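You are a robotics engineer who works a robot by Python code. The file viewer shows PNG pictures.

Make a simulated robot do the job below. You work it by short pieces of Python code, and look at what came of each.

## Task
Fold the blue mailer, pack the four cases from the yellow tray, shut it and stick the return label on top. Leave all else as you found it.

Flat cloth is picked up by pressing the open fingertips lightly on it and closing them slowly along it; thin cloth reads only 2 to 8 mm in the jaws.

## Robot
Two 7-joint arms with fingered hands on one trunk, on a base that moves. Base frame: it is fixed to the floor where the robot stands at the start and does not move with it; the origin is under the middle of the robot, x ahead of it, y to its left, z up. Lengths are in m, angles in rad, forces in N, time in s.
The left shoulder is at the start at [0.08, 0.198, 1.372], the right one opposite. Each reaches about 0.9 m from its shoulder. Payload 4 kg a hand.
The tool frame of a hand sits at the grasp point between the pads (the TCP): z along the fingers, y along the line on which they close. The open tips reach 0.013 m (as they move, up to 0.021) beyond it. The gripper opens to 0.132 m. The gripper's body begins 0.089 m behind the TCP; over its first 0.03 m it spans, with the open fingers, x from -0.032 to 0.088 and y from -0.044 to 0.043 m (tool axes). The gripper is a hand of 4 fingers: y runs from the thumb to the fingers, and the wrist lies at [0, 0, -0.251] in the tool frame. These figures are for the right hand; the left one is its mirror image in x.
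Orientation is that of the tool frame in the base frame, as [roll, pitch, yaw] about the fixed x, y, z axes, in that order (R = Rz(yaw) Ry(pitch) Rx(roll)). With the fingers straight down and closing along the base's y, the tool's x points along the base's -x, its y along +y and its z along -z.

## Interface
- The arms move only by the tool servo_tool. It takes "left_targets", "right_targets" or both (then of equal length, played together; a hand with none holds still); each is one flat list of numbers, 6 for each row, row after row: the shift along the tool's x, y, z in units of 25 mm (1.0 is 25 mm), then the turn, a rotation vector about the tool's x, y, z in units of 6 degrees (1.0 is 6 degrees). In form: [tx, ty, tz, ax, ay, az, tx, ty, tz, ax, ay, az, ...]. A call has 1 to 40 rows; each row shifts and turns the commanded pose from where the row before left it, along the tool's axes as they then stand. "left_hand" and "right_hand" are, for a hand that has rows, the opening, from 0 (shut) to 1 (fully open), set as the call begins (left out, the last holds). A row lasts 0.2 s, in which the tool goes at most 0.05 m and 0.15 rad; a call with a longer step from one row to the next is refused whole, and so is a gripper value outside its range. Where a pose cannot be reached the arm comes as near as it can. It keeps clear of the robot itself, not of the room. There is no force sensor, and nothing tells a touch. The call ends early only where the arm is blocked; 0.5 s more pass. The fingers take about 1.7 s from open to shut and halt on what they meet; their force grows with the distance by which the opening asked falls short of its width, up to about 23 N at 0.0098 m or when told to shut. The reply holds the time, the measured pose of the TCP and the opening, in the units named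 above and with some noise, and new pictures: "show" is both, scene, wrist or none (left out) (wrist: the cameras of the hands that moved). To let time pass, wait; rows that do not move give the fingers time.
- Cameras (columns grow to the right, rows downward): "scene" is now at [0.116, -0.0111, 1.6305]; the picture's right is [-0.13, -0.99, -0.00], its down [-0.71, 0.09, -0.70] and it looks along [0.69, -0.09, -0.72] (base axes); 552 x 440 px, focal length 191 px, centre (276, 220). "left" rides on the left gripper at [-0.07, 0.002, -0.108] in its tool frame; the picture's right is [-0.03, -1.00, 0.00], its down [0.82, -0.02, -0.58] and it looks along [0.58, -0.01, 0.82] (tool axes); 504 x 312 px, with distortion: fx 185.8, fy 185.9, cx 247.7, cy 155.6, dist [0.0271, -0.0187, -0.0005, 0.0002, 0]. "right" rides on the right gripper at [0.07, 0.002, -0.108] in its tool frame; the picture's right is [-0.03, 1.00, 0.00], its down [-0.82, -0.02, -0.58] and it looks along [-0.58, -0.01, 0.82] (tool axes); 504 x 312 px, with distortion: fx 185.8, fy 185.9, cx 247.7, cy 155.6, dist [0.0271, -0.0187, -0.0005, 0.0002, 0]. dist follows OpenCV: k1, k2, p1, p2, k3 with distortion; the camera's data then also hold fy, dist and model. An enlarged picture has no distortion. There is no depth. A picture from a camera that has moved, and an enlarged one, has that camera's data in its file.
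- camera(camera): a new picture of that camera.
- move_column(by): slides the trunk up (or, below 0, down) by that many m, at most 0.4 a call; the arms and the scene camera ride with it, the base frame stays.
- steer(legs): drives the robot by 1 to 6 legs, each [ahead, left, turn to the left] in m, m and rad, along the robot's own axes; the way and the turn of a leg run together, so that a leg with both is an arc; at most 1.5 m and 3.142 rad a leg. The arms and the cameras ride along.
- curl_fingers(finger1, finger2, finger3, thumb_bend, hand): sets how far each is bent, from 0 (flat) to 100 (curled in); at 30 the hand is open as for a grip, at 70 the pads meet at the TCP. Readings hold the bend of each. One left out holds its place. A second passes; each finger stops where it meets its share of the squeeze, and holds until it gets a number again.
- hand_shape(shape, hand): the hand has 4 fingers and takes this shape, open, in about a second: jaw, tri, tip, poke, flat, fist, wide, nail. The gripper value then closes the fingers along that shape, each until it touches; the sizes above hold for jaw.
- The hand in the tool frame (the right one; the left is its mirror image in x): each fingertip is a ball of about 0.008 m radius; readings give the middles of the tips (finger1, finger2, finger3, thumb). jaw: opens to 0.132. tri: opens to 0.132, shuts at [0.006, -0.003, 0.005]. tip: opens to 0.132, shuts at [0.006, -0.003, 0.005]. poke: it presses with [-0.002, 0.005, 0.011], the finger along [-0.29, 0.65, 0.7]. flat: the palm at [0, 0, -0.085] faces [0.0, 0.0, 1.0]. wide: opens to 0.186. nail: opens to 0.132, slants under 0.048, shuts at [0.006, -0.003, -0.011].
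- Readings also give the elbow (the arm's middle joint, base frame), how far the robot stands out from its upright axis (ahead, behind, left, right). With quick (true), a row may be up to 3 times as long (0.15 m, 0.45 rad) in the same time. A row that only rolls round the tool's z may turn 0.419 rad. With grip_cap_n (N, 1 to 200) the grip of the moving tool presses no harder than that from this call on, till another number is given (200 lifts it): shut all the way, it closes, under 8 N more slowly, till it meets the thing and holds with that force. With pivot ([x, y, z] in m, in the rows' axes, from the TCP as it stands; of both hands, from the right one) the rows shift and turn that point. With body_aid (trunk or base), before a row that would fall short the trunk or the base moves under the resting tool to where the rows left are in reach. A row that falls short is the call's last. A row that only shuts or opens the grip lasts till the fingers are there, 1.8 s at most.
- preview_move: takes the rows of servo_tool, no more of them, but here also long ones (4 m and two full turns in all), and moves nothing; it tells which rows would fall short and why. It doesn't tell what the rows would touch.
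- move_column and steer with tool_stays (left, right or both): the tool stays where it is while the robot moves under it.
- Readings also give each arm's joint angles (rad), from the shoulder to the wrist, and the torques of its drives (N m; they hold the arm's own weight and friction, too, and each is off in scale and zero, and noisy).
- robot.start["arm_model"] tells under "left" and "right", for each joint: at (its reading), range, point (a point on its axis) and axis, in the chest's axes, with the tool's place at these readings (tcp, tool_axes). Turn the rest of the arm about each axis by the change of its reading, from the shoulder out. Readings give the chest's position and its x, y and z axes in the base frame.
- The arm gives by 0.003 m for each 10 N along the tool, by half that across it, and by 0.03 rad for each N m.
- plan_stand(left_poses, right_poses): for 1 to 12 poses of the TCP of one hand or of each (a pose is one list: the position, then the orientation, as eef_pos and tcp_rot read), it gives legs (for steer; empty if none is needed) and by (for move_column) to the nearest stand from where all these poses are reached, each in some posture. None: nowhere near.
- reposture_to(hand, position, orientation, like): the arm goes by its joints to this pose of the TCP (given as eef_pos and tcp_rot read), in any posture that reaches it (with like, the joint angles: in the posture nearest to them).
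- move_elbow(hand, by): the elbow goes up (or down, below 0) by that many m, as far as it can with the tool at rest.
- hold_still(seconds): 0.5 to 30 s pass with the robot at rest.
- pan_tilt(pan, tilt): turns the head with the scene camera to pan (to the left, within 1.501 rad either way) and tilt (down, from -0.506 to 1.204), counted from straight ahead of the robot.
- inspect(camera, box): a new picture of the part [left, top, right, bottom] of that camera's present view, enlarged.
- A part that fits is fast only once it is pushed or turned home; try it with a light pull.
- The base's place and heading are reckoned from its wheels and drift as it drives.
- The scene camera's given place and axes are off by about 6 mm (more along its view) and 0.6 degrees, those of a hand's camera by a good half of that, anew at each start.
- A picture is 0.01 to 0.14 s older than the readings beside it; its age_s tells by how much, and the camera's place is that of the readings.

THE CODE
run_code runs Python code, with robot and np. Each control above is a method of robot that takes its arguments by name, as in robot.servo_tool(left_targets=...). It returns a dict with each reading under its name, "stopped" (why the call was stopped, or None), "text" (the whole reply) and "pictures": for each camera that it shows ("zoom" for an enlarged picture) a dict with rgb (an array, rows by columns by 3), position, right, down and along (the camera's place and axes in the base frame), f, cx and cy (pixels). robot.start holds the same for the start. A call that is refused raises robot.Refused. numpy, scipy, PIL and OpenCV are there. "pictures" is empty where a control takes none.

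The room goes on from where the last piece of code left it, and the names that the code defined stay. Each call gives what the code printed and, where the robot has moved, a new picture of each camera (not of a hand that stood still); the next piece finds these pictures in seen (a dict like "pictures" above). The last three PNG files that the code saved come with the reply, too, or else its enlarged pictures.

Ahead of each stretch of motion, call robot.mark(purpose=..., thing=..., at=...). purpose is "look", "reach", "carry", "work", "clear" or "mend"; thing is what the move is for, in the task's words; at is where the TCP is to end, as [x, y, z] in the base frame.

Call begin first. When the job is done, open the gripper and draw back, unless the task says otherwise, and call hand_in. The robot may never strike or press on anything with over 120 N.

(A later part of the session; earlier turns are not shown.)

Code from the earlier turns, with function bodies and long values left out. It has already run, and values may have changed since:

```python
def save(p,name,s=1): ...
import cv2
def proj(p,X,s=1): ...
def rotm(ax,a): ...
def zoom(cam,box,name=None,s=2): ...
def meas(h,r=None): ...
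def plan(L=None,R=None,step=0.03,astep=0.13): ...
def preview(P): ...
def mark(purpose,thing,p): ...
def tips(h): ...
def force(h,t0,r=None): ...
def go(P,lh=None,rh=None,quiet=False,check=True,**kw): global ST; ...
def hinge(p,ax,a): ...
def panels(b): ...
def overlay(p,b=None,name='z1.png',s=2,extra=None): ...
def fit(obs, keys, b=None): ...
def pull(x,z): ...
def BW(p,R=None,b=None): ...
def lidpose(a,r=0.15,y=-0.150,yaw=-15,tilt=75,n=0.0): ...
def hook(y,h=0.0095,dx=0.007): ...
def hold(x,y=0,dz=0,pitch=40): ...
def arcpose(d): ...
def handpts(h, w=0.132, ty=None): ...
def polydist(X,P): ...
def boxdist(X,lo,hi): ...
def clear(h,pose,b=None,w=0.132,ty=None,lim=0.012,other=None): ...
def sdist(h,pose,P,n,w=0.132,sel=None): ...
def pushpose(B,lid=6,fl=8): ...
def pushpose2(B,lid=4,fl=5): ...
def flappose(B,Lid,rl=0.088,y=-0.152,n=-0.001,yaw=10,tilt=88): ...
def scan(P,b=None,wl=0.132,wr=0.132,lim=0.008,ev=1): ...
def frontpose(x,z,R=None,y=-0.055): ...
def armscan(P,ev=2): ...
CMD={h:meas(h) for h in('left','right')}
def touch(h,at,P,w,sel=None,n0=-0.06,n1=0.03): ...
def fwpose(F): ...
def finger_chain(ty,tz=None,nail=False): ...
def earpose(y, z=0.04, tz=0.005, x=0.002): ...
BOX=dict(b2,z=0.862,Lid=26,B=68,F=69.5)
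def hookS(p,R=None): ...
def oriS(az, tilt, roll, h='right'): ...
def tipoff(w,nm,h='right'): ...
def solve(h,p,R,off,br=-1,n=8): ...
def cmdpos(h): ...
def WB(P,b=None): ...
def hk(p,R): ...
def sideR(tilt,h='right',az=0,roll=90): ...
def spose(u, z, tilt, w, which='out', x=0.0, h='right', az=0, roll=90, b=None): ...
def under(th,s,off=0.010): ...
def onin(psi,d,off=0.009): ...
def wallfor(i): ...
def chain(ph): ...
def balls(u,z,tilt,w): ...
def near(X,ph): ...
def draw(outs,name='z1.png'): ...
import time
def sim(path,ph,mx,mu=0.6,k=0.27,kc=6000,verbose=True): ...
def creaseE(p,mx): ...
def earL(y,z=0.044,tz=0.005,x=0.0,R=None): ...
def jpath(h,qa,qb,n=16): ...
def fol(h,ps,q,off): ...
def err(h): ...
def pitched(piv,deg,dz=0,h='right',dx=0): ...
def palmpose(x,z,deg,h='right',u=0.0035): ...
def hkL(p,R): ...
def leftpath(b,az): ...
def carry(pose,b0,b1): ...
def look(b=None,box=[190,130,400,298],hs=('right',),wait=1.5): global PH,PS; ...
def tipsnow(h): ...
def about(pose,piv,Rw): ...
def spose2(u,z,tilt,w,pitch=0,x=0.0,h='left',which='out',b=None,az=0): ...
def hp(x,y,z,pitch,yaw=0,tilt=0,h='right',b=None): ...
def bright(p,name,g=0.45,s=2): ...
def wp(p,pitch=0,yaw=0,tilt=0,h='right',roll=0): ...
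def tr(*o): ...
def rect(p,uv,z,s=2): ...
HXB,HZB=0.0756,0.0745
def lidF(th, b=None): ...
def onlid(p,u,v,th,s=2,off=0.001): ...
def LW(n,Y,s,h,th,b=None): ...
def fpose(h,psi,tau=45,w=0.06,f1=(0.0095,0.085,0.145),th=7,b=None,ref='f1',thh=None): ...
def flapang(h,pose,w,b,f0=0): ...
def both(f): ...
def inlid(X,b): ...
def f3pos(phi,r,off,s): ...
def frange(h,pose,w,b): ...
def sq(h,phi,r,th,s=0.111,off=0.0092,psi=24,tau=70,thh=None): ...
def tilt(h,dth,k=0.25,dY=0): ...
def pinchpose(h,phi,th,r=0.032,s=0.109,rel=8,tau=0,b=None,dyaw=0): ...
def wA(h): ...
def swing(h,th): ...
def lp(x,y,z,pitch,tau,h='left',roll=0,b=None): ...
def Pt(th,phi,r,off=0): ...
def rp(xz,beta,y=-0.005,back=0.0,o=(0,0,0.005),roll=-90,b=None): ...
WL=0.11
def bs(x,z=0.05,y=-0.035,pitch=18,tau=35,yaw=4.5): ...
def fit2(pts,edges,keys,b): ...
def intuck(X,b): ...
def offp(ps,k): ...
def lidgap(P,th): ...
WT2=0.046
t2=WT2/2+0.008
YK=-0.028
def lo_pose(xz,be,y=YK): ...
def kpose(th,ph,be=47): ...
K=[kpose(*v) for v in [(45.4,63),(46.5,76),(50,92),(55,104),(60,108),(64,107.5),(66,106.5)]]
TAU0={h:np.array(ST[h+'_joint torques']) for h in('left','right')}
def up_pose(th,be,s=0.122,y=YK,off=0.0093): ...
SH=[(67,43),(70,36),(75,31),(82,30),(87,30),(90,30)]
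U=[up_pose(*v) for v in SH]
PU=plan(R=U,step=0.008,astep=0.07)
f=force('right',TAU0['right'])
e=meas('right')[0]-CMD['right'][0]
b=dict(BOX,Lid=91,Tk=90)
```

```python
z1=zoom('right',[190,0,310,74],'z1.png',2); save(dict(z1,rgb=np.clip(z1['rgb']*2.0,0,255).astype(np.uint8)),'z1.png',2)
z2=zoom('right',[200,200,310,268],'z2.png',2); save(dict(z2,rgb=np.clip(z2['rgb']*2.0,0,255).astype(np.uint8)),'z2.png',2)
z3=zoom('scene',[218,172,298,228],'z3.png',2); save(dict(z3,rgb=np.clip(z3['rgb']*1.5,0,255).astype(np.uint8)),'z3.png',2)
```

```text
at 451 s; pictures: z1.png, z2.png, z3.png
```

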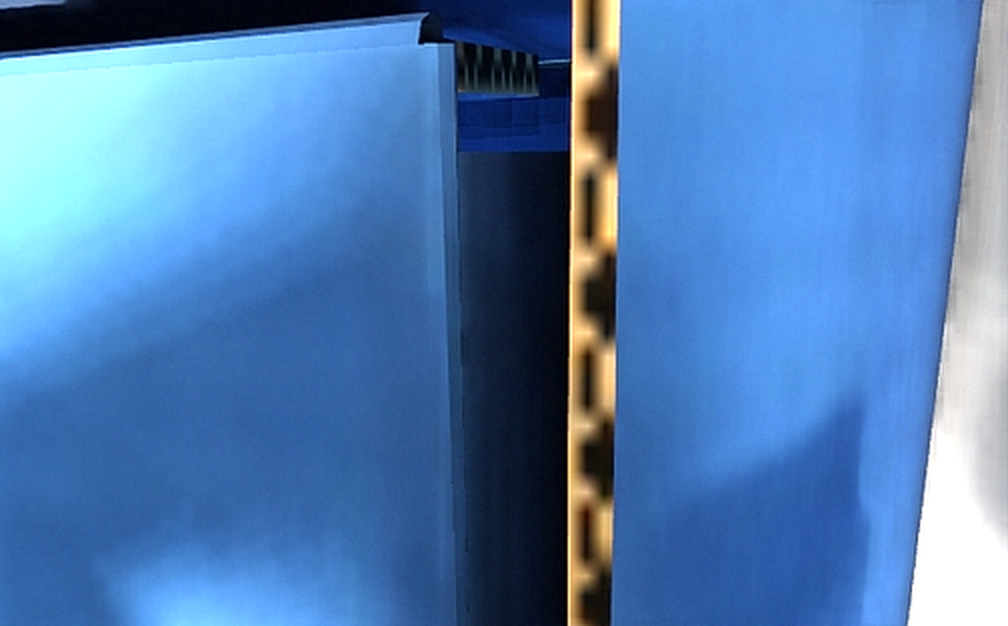

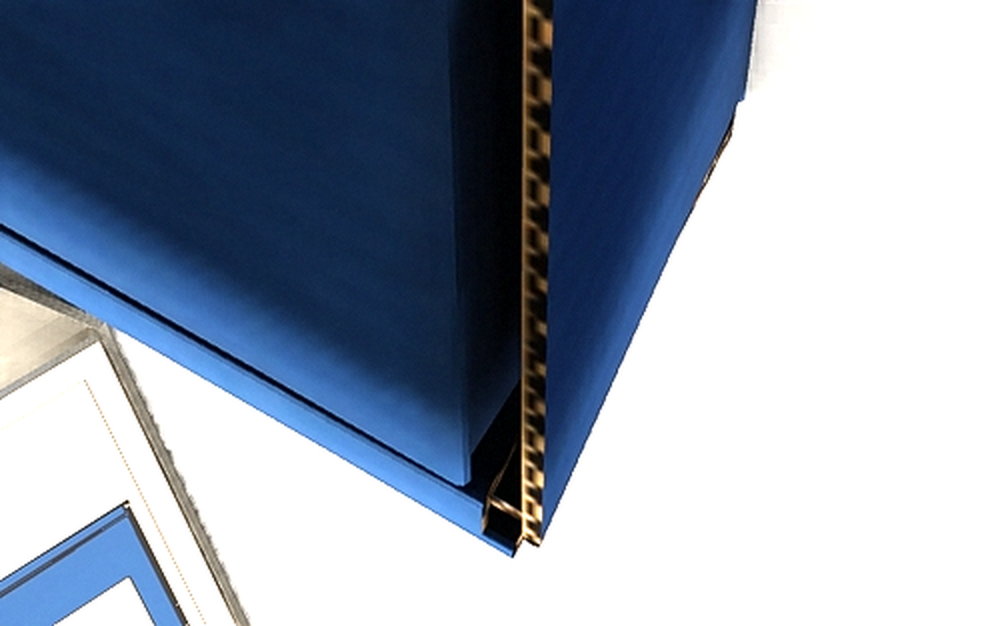

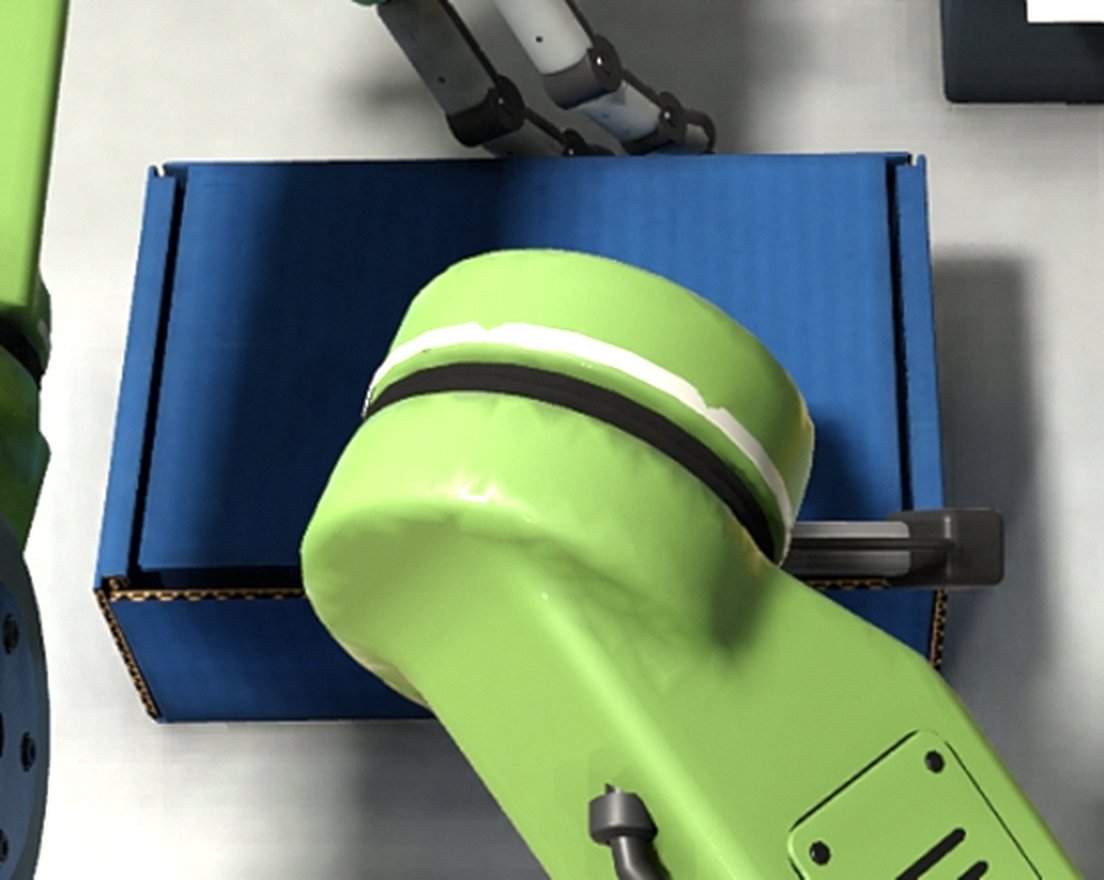

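```python
mark('work','shut the lid of the blue mailer',CMD['right'][0]+[0,0,-0.0035])
go(plan(R=[(CMD['right'][0]+[0,0,-0.0035],CMD['right'][1])],step=0.002))
robot.hold_still(seconds=4)
print(force('right',TAU0['right']).round(1),WB(tips('right')).round(4))
LS=zoom('scene',[280,142,324,180],'z1.png',2)
LL=zoom('left',[205,110,325,210],'z2.png',2)
z3=zoom('right',[200,200,310,268],'z3.png',2); save(dict(z3,rgb=np.clip(z3['rgb']*2.0,0,255).astype(np.uint8)),'z3.png',2)
```

```text
right pos [ 0.4505 -0.0718  0.9305] err mm [ 0.2 -1.1 -0.6] rot err deg [-0.1 -0.4  0. ] w 0.0468 q [-0.691, -0.274, 0.974, 1.323, 0.309, -1.937, -1.923] tau [-0.78, 10.98, 7.63, 5.38, -0.05, 0.2, -0.13]
[ 2.  -0.1  1.5] [[-0.0999 -0.0469  0.0481]
 [-0.1007 -0.0104  0.048 ]
 [-0.0465 -0.0117  0.0799]
 [-0.0462 -0.0471  0.0794]]
at 456 s; pictures: scene, right, z1.png, z2.png, z3.png
```

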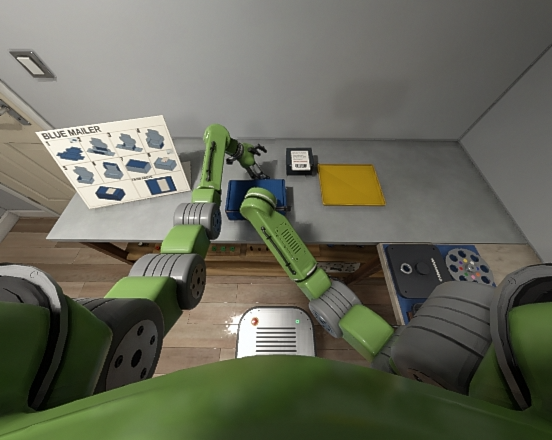

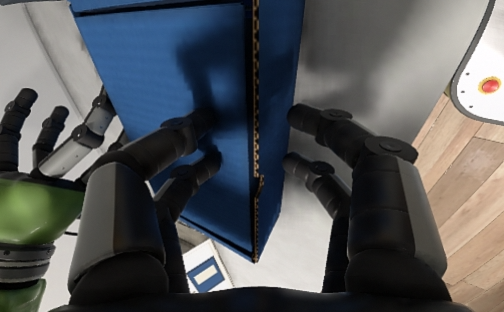

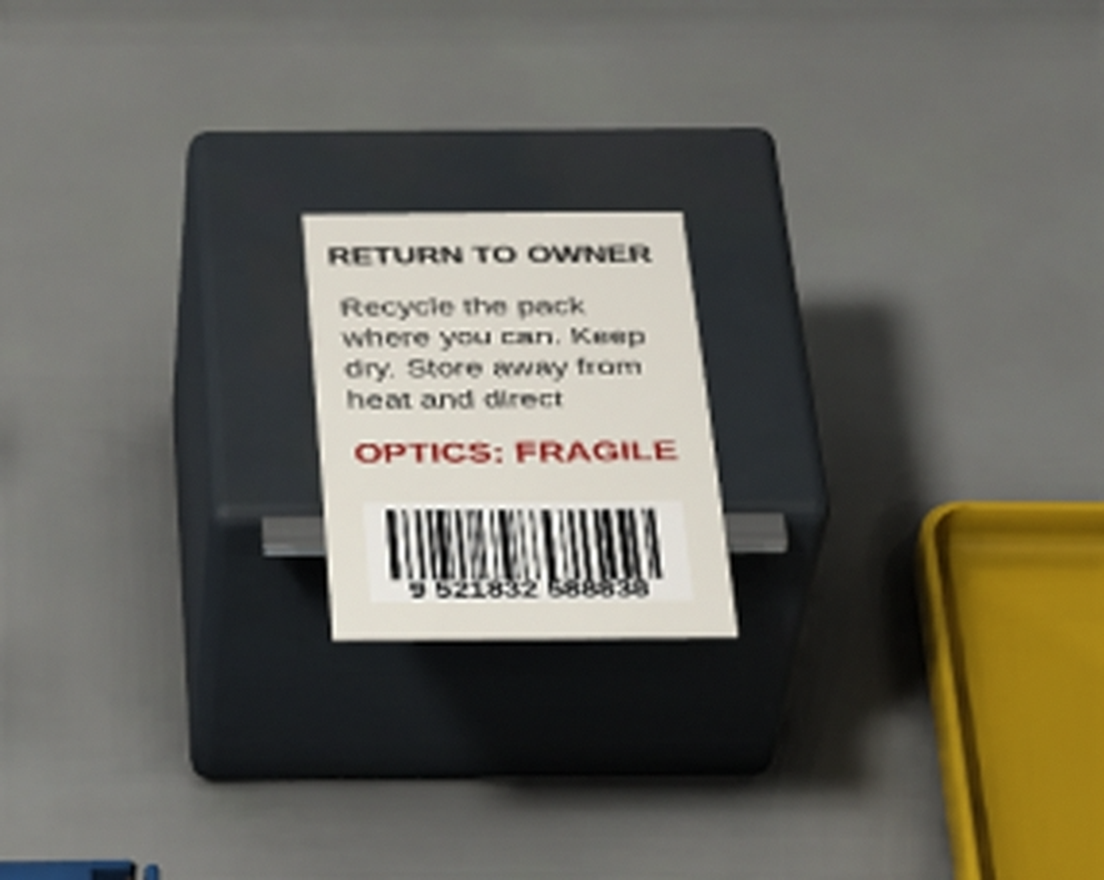

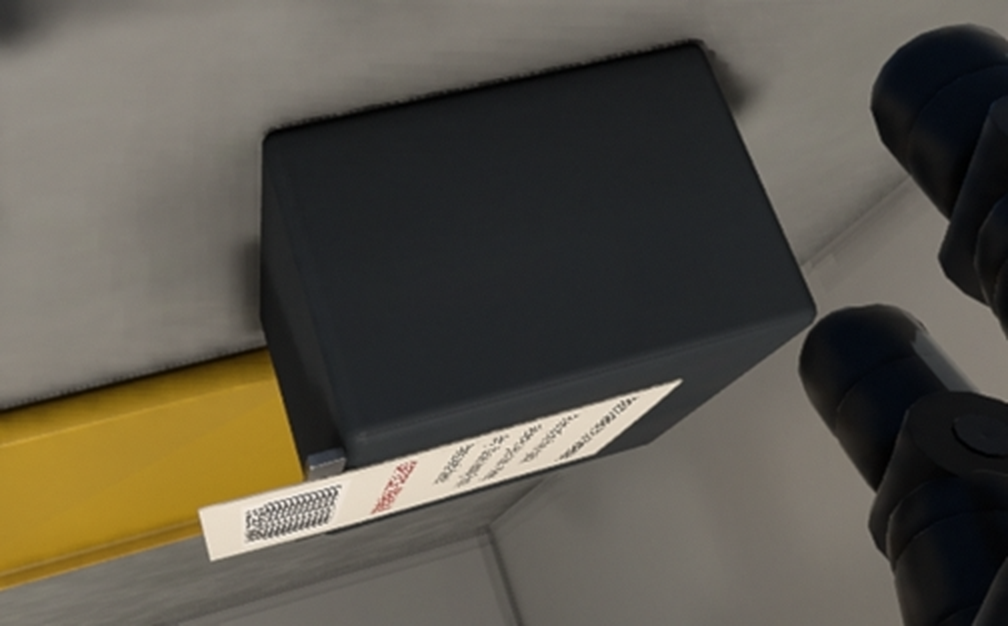

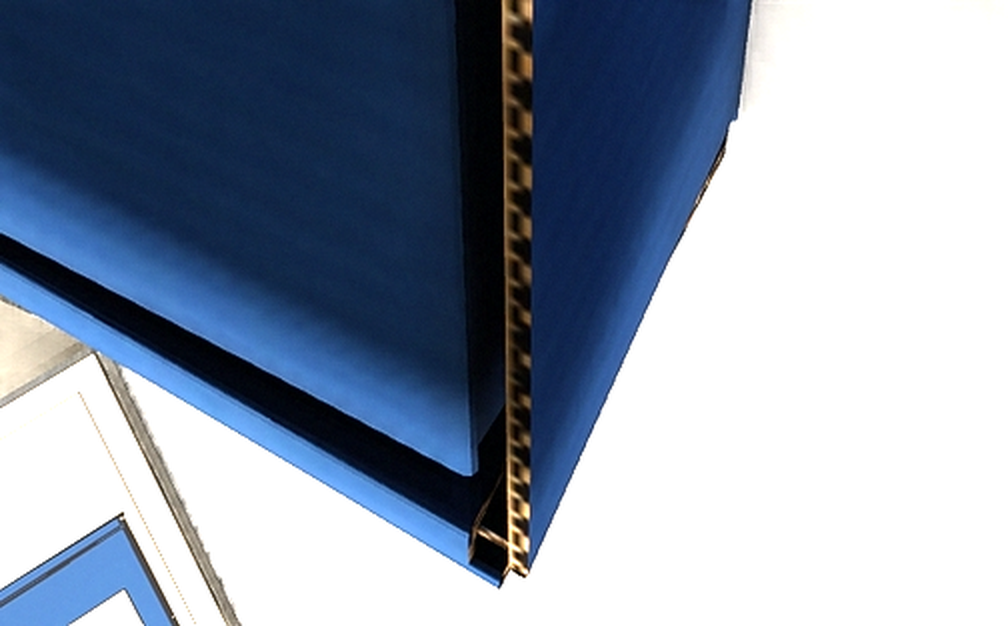

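```python
LC={}
for n,a,c in [('NL',(332,640),(198,509)),('NR',(738,636),(211,560)),('FL',(302,213),(683,379)),('FR',(682,211),(593,455)),
  ('dNL',(217,515),(350,440)),('dFL',(195,135),(815,312)),('dFR',(772,130),(650,443)),('dNLb',(195,775),(265,135)),('barTF',(263,540),(308,476)),('barBF',(264,555),(307,456))]:
    LC[n]=tr((LS,*a,2),(LL,*c,2));print(n,LC[n])
print(np.linalg.norm(LC['NL'][0]-LC['NR'][0]),np.linalg.norm(LC['NL'][0]-LC['FL'][0]))
zc=zoom('scene',[140,168,184,200],'z1.png',2)
zc2=zoom('scene',[88,178,134,210],'z2.png',2)
z3=zoom('left',[222,178,262,203],'z3.png',2)
```

```text
NL (array([ 0.6536, -0.1929,  0.9353]), np.float64(1.5))
NR (array([ 0.654 , -0.2697,  0.9354]), np.float64(1.5))
FL (array([ 0.7677, -0.1928,  0.9371]), np.float64(1.8))
FR (array([ 0.7674, -0.2692,  0.9375]), np.float64(1.8))
dNL (array([ 0.6863, -0.1725,  0.9345]), np.float64(2.1))
dFL (array([ 0.7937, -0.1724,  0.9345]), np.float64(2.0))
dFR (array([ 0.7936, -0.2902,  0.9359]), np.float64(1.5))
dNLb (array([ 0.6868, -0.1715,  0.8634]), np.float64(1.2))
barTF (array([ 0.6769, -0.1808,  0.9375]), np.float64(1.9))
barBF (array([ 0.6777, -0.1813,  0.9331]), np.float64(1.6))
0.07680110676285858 0.11411424100435502
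at 456 s; pictures: z1.png, z2.png, z3.png
```

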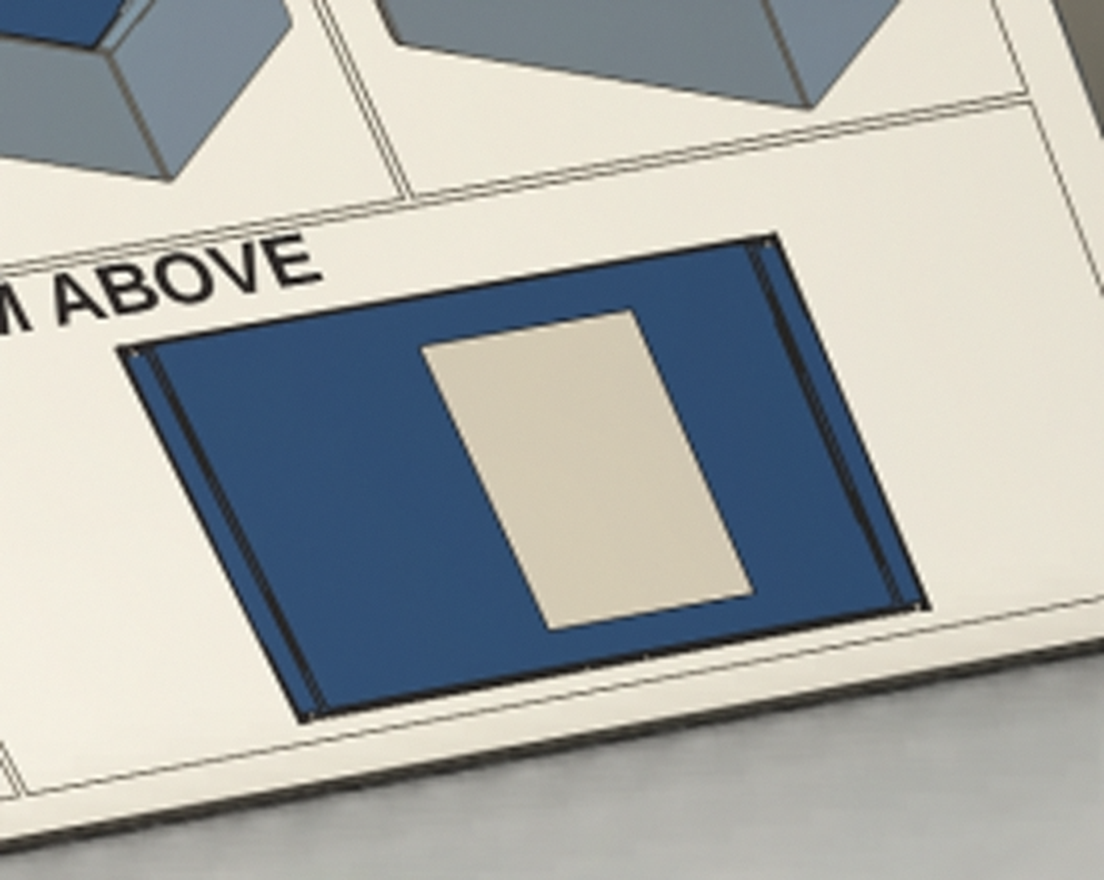

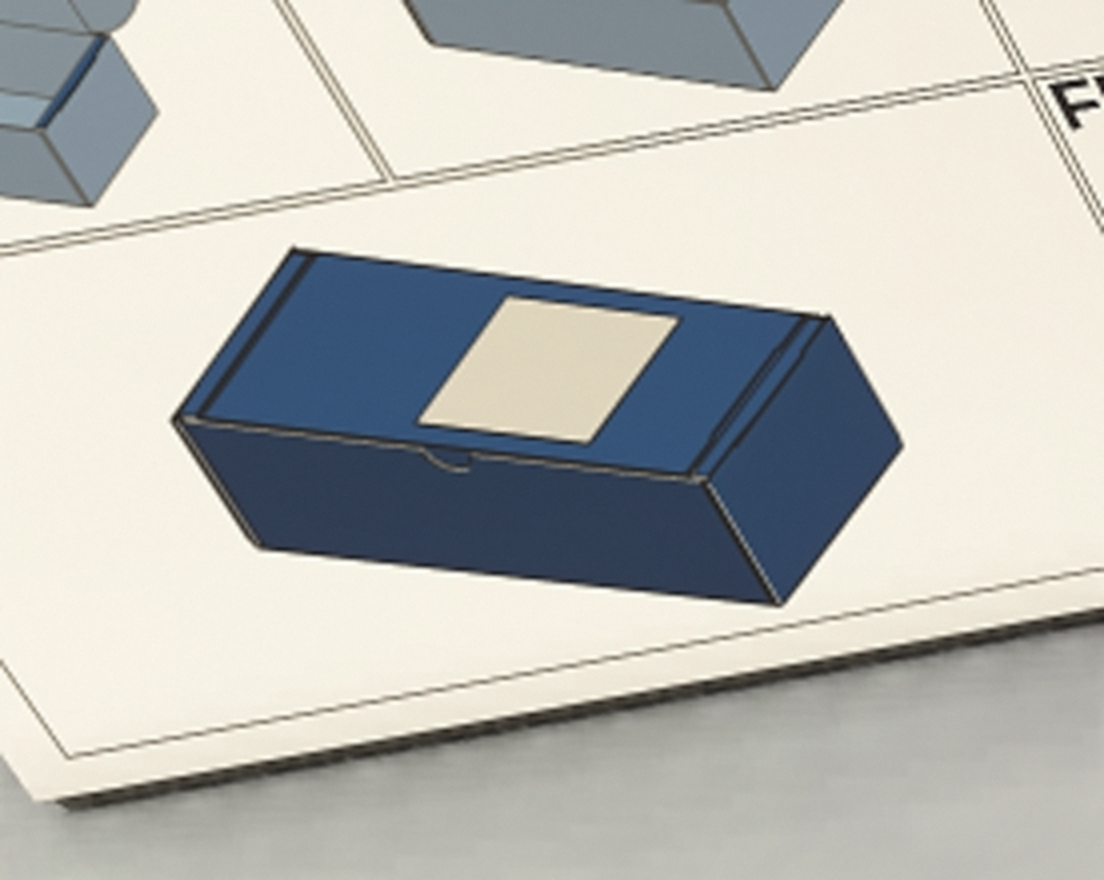

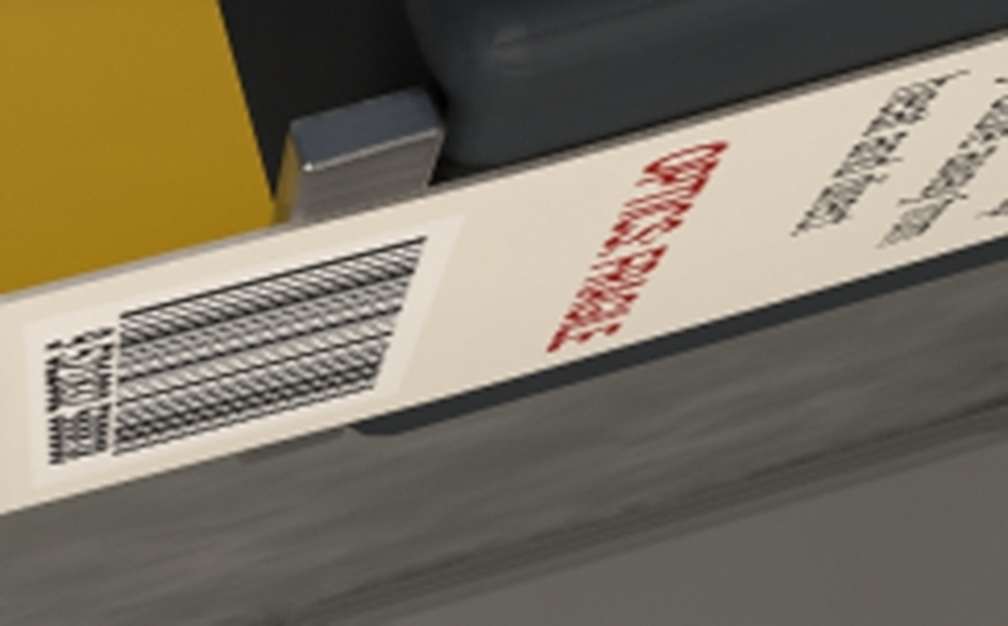

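```python
Hh=cv2.getPerspectiveTransform(np.float32([(117,347),(777,233),(931,608),(301,724)]),np.float32([(0.077,0.117),(0.077,-0.117),(-0.077,-0.117),(-0.077,0.117)]))
print(cv2.perspectiveTransform(np.float32([[(420,348),(631,309),(754,593),(551,633)]]),Hh).round(4))
BOX.update(x=0.5225,Lid=92,Tk=88,yaw=0.9)
YL=-0.2313;ZL=0.935
def gp(p,be,yaw=0): 
    return np.array(p,float),rotm([0,0,1],np.radians(yaw))@rotm([0,1,0],-np.radians(be))@sideR(0)@rotm([0,0,1],np.radians(-90))
c=CMD['right']
G=[(c[0]+[-0.002,0,0.018],c[1]),gp((0.445,-0.115,0.985),48,1),gp((0.475,-0.195,0.99),70),gp((0.55,YL,0.958),86),gp((0.615,YL,ZL),90)]
PG=plan(R=G,step=[0.01,0.03,0.035,0.035,0.025],astep=0.13)
scan(PG,BOX,wl=WL,wr=0.04,lim=0.012)
PG2=plan(R=G+[gp((0.66,YL,ZL),90)],step=[0.01,0.03,0.035,0.035,0.025,0.02],astep=0.13)
armscan(PG2,1);preview(PG2)
```

```text
[[[ 0.0575  0.0186]
  [ 0.0583 -0.0572]
  [-0.0582 -0.0575]
  [-0.0594  0.0181]]]
0 {'right': {'F': ('f1tip', 10), 'Lid': ('thtip', 7)}}
1 {'right': {'F': ('f1tip', 11)}}
2 {'right': {'F': ('f1tip', 10)}}
6 {'right': {'F': ('f22', 12)}}
13 {'right': {'table': ('f10', 12)}}
r 0 [ 0.449 -0.071  0.94 ] [-0.69 -0.27  1.    1.32  0.33 -1.98 -1.91] j3 [-0.01 -0.34  1.15] j4 [ 0.1  -0.26  1.05] 
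r 1 [ 0.448 -0.071  0.949] [-0.69 -0.28  1.02  1.32  0.35 -2.01 -1.9 ] j3 [-0.01 -0.34  1.15] j4 [ 0.1  -0.26  1.05] 
r 2 [ 0.447 -0.086  0.961] [-0.7  -0.36  1.    1.45  0.24 -1.92 -1.94] j3 [-0.02 -0.35  1.16] j4 [ 0.08 -0.27  1.04] 
r 3 [ 0.446 -0.1    0.973] [-0.71 -0.44  0.97  1.57  0.13 -1.81 -1.99] j3 [-0.02 -0.36  1.16] j4 [ 0.06 -0.29  1.04] 
r 4 [ 0.445 -0.115  0.985] [-0.71 -0.51  0.94  1.67  0.02 -1.7  -2.03] j3 [-0.03 -0.37  1.17] j4 [ 0.04 -0.3   1.03] 
r 5 [ 0.455 -0.142  0.987] [-0.66 -0.57  0.85  1.76 -0.13 -1.48 -2.11] j3 [-0.04 -0.37  1.17] j4 [ 0.02 -0.32  1.02] 
r 6 [ 0.465 -0.168  0.988] [-0.6  -0.62  0.77  1.83 -0.27 -1.24 -2.16] j3 [-0.05 -0.37  1.18] j4 [-0.   -0.34  1.02] 
r 7 [ 0.475 -0.195  0.99 ] [-0.52 -0.65  0.68  1.86 -0.41 -0.98 -2.19] j3 [-0.06 -0.37  1.18] j4 [-0.02 -0.34  1.01] 
r 8 [ 0.5   -0.207  0.979] [-0.44 -0.58  0.59  1.79 -0.55 -0.77 -2.19] j3 [-0.05 -0.35  1.17] j4 [-0.02 -0.34  1.01] 
r 9 [ 0.525 -0.219  0.969] [-0.37 -0.49  0.49  1.72 -0.73 -0.56 -2.13] j3 [-0.04 -0.34  1.17] j4 [-0.01 -0.33  1.  ] 
r 10 [ 0.55  -0.231  0.958] [-0.3  -0.35  0.33  1.67 -1.03 -0.39 -1.92] j3 [-0.03 -0.33  1.16] j4 [ 0.01 -0.32  0.99] 
r 11 [ 0.572 -0.231  0.95 ] [-0.28 -0.24  0.25  1.61 -1.16 -0.34 -1.81] j3 [-0.01 -0.33  1.15] j4 [ 0.03 -0.32  0.98] 
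r 12 [ 0.593 -0.231  0.943] [-0.26 -0.12  0.13  1.57 -1.35 -0.31 -1.64] j3 [ 0.01 -0.32  1.15] j4 [ 0.05 -0.31  0.98] 
r 13 [ 0.615 -0.231  0.935] [-0.25  0.01  0.    1.53 -1.61 -0.29 -1.39] j3 [ 0.03 -0.31  1.15] j4 [ 0.07 -0.31  0.98] 
r 14 [ 0.63  -0.231  0.935] [-0.24  0.06 -0.01  1.48 -1.64 -0.28 -1.36] j3 [ 0.04 -0.31  1.15] j4 [ 0.08 -0.3   0.98] 
r 15 [ 0.645 -0.231  0.935] [-0.23  0.12 -0.03  1.44 -1.68 -0.27 -1.32] j3 [ 0.05 -0.31  1.15] j4 [ 0.1  -0.3   0.98] 
r 16 [ 0.66  -0.231  0.935] [-0.22  0.17 -0.05  1.4  -1.74 -0.26 -1.27] j3 [ 0.06 -0.31  1.15] j4 [ 0.11 -0.3   0.99] 
17 rows: every row is in reach
right fingertips at the last pose, as now bent (base frame): [[0.991, -0.287, 0.904], [0.985, -0.252, 0.904], [0.985, -0.252, 0.966], [0.991, -0.287, 0.966]]
at 456 s; pictures: scene
```

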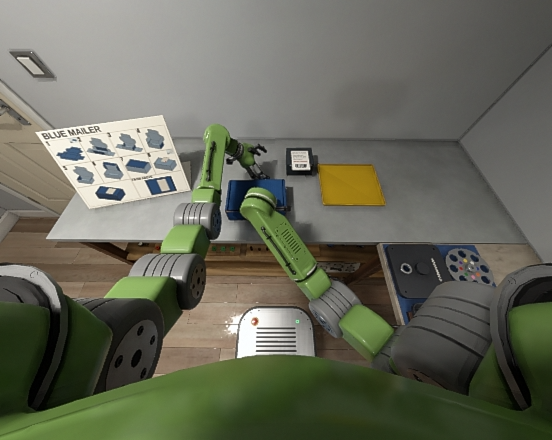

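```python
G=[(c[0]+[-0.002,0,0.022],c[1]),gp((0.46,-0.115,0.995),48,1),gp((0.505,-0.198,0.992),70),gp((0.565,YL,0.958),86),gp((0.62,YL,ZL),90)]
mark('clear','the lid of the blue mailer',G[0][0])
go(plan(R=G[:1],step=0.008))
time.sleep(1.5)
z3=zoom('right',[200,185,310,253],'z3.png',2); save(dict(z3,rgb=np.clip(z3['rgb']*2.0,0,255).astype(np.uint8)),'z3.png',2)
z2=zoom('right',[60,0,330,168],'z2.png',2)
z1=zoom('scene',[218,172,298,228],'z1.png',2); save(dict(z1,rgb=np.clip(z1['rgb']*1.5,0,255).astype(np.uint8)),'z1.png',2)
```

```text
right pos [ 0.4487 -0.0725  0.9529] err mm [ 0.4 -1.8 -0.2] rot err deg [-0.2 -0.3  0. ] w 0.0469 q [-0.693, -0.279, 1.028, 1.332, 0.351, -2.019, -1.899] tau [-0.01, 13.32, 9.48, 6.08, -0.24, 0.13, -0.08]
at 457 s; pictures: scene, right, z3.png, z2.png, z1.png
```

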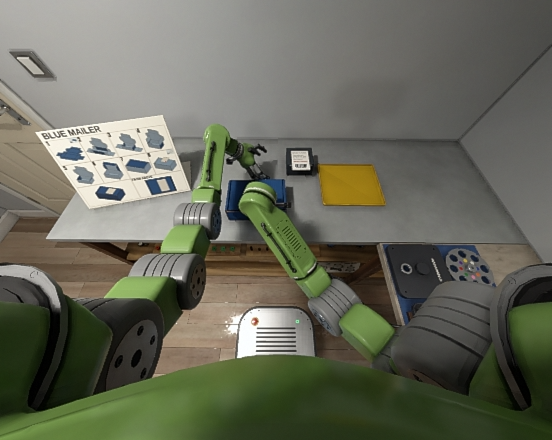

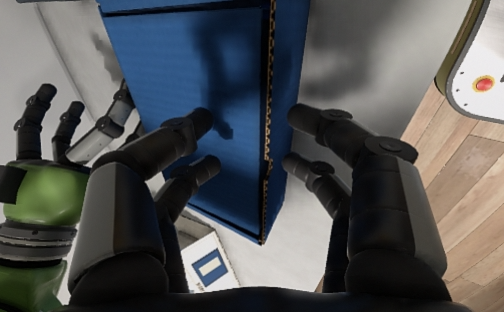

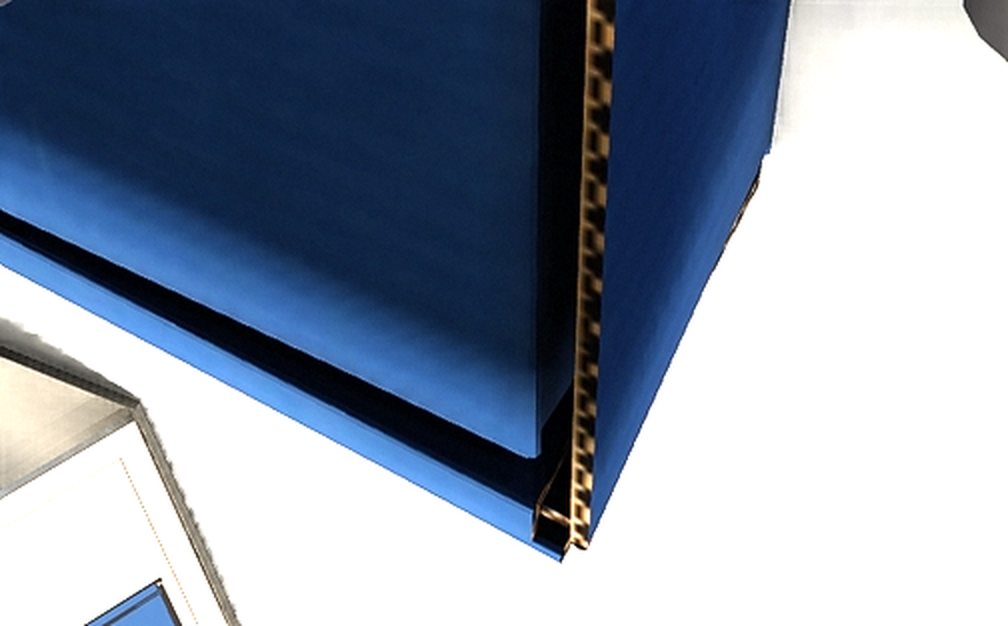

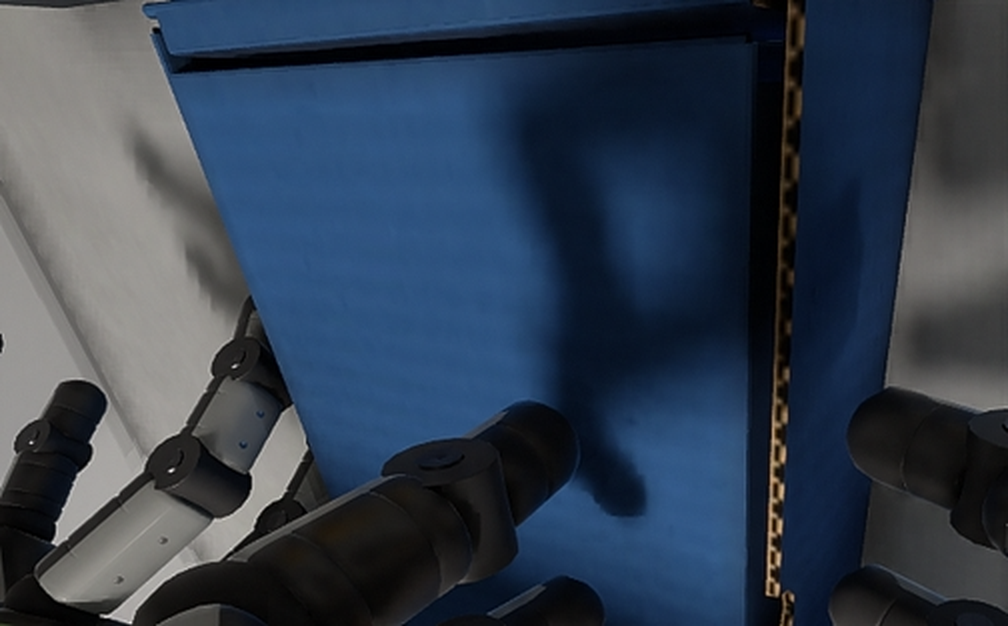

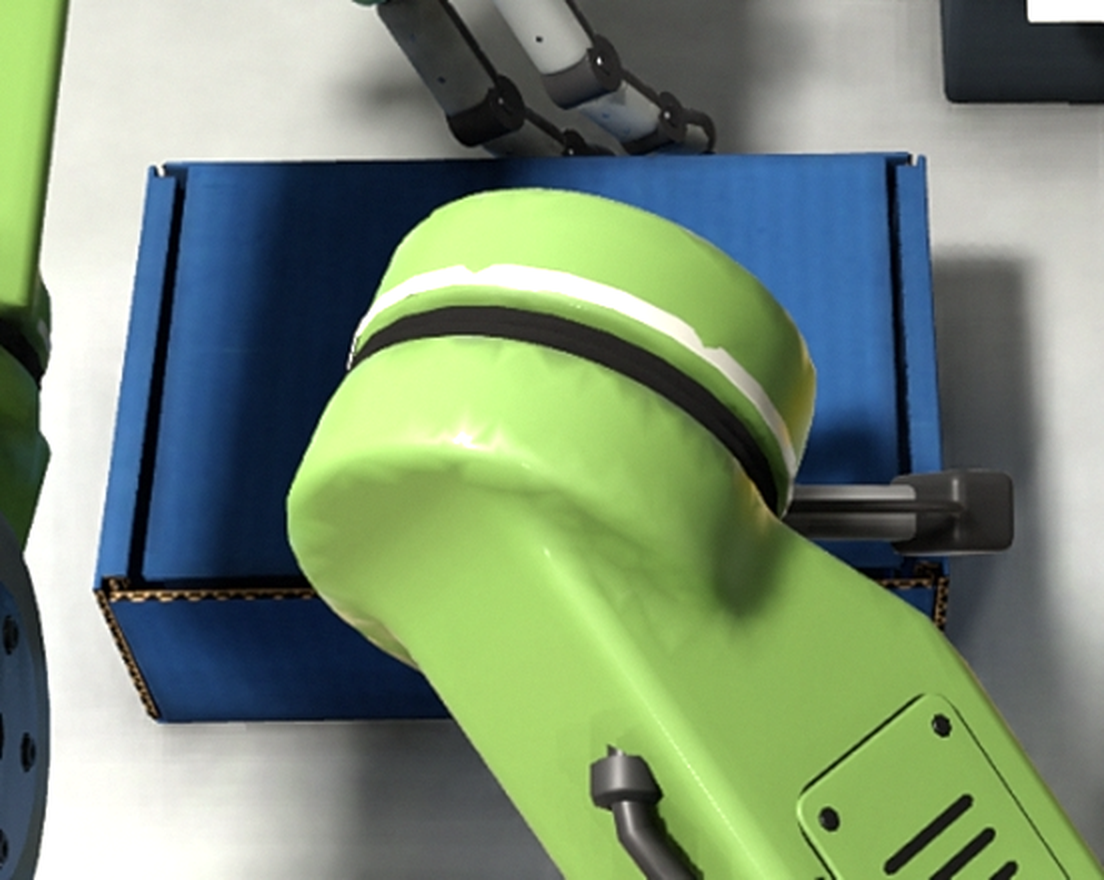

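```python
WG=0.026
PG=plan(R=G[1:],step=[0.03,0.04,0.04,0.03],astep=0.14)
scan(PG,BOX,wl=WL,wr=0.04,lim=0.012)
mark('reach','the return label',G[-1][0])
go(PG,rh=WG/0.186)
time.sleep(1)
RZ=zoom('right',[160,40,370,230],'z1.png',2)
LL2=zoom('left',[150,110,325,240],'z2.png',2)
SS=zoom('scene',[215,140,335,236],'z3.png',2)
print(tips('right').round(4))
```

```text
0 {'right': {'F': ('f1tip', 8)}}
4 {'right': {'oR': ('f21', 12), 'sR': ('f21', 11), 'iR': ('f21', 11)}}
9 {'right': {'table': ('f10', 12)}}
right pos [ 0.6207 -0.2322  0.9353] err mm [ 0.7 -0.9  0.3] rot err deg [-0.1 -0.2  0.2] w 0.0252 q [-0.244, 0.037, -0.016, 1.524, -1.639, -0.276, -1.365] tau [-0.74, 12.9, 6.85, 7.11, -0.25, -0.2, -0.14]
[[ 0.6262 -0.2505  0.9146]
 [ 0.6258 -0.2147  0.9138]
 [ 0.6258 -0.2141  0.9557]
 [ 0.6265 -0.2501  0.9564]]
at 460 s; pictures: scene, right, z1.png, z2.png, z3.png
```

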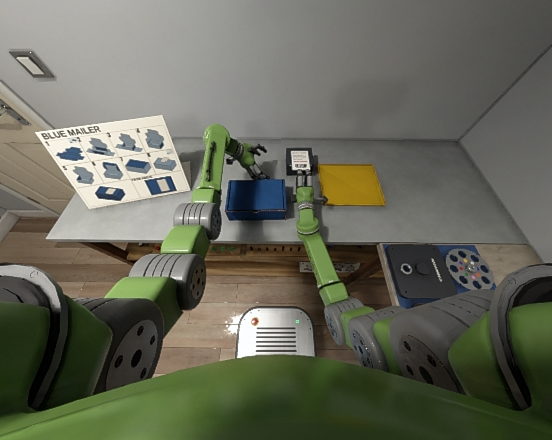

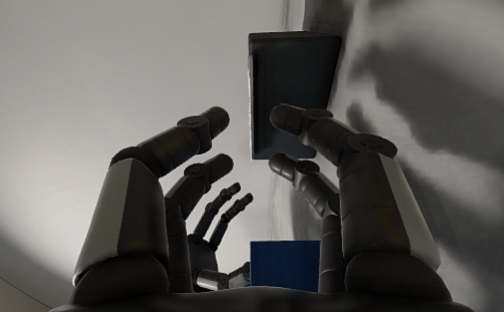

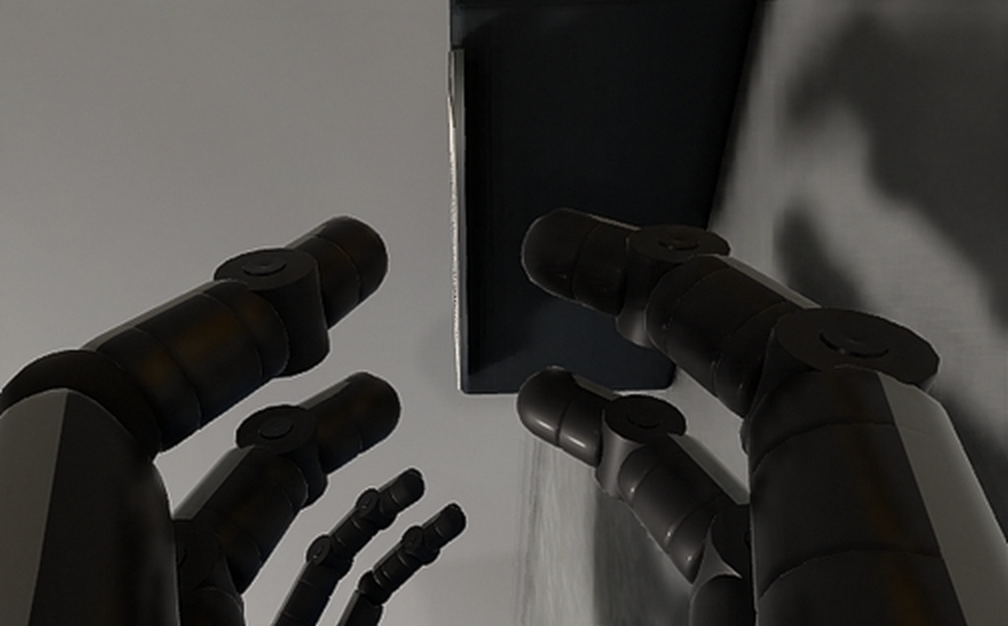

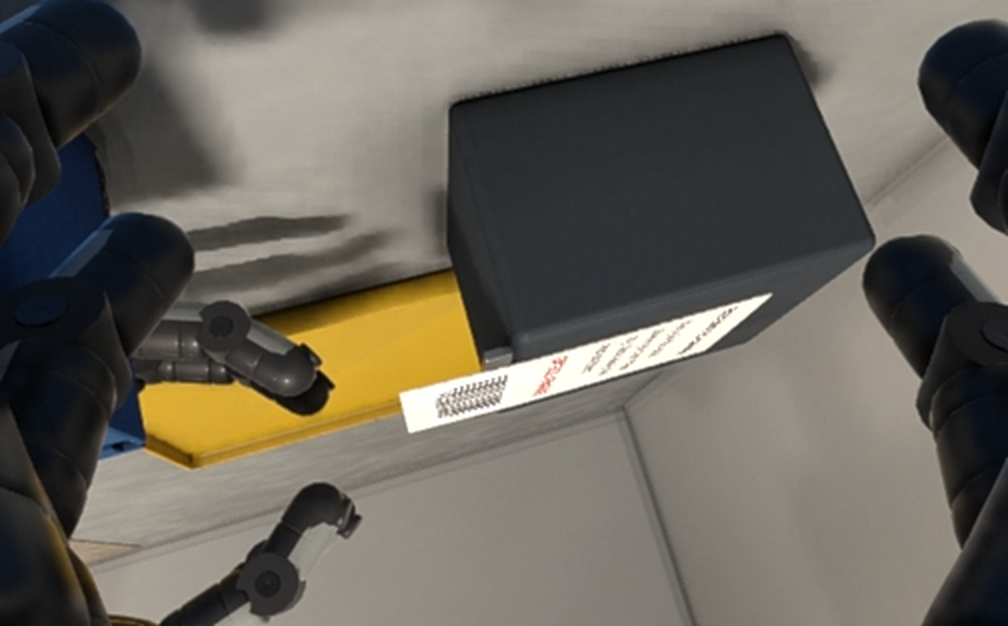

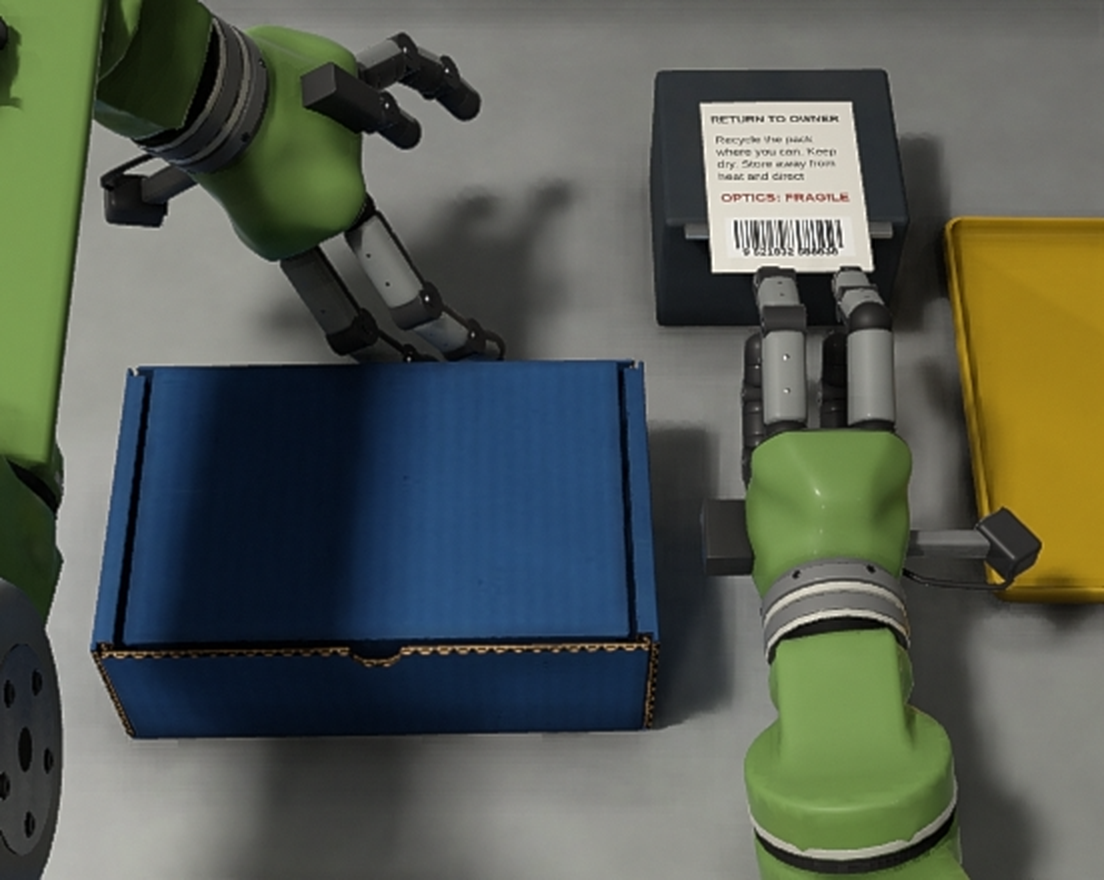

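```python
T=tips('right')
print('L',proj(LL2,T,2).round(0),'S',proj(SS,T,2).round(0),'R',proj(RZ,T,2).round(0))
LP=np.array([LC[k][0] for k in('NL','NR','FR','FL')])
print('label in R',proj(RZ,LP,2).round(0))
e1=zoom('right',[232,50,272,110],'z1.png',2)
e2=zoom('right',[232,110,272,170],'z2.png',2)
for e,n in((e1,'z1.png'),(e2,'z2.png')):
    im=cv2.resize(np.clip(e['rgb']*1.6,0,255).astype(np.uint8),None,fx=2,fy=2)
    for u in proj(e,LP,2): cv2.circle(im,tuple(u.astype(int)),5,(255,0,0),1)
    save(im,n)
im=cv2.resize(LL2['rgb'],None,fx=2,fy=2)
for u in proj(LL2,np.r_[T,LP],2): cv2.circle(im,tuple(u.astype(int)),4,(255,0,0),1)
save(im,'z3.png')
```

```text
L [[315. 389.]
 [298. 365.]
 [328. 506.]
 [344. 514.]] S [[832. 348.]
 [757. 350.]
 [764. 288.]
 [843. 285.]] R [[560. 257.]
 [550. 402.]
 [369. 408.]
 [348. 262.]]
label in R [[457. 405.]
 [452. 122.]
 [445.  50.]
 [451. 246.]]
at 460 s; pictures: z1.png, z2.png, z3.png
```

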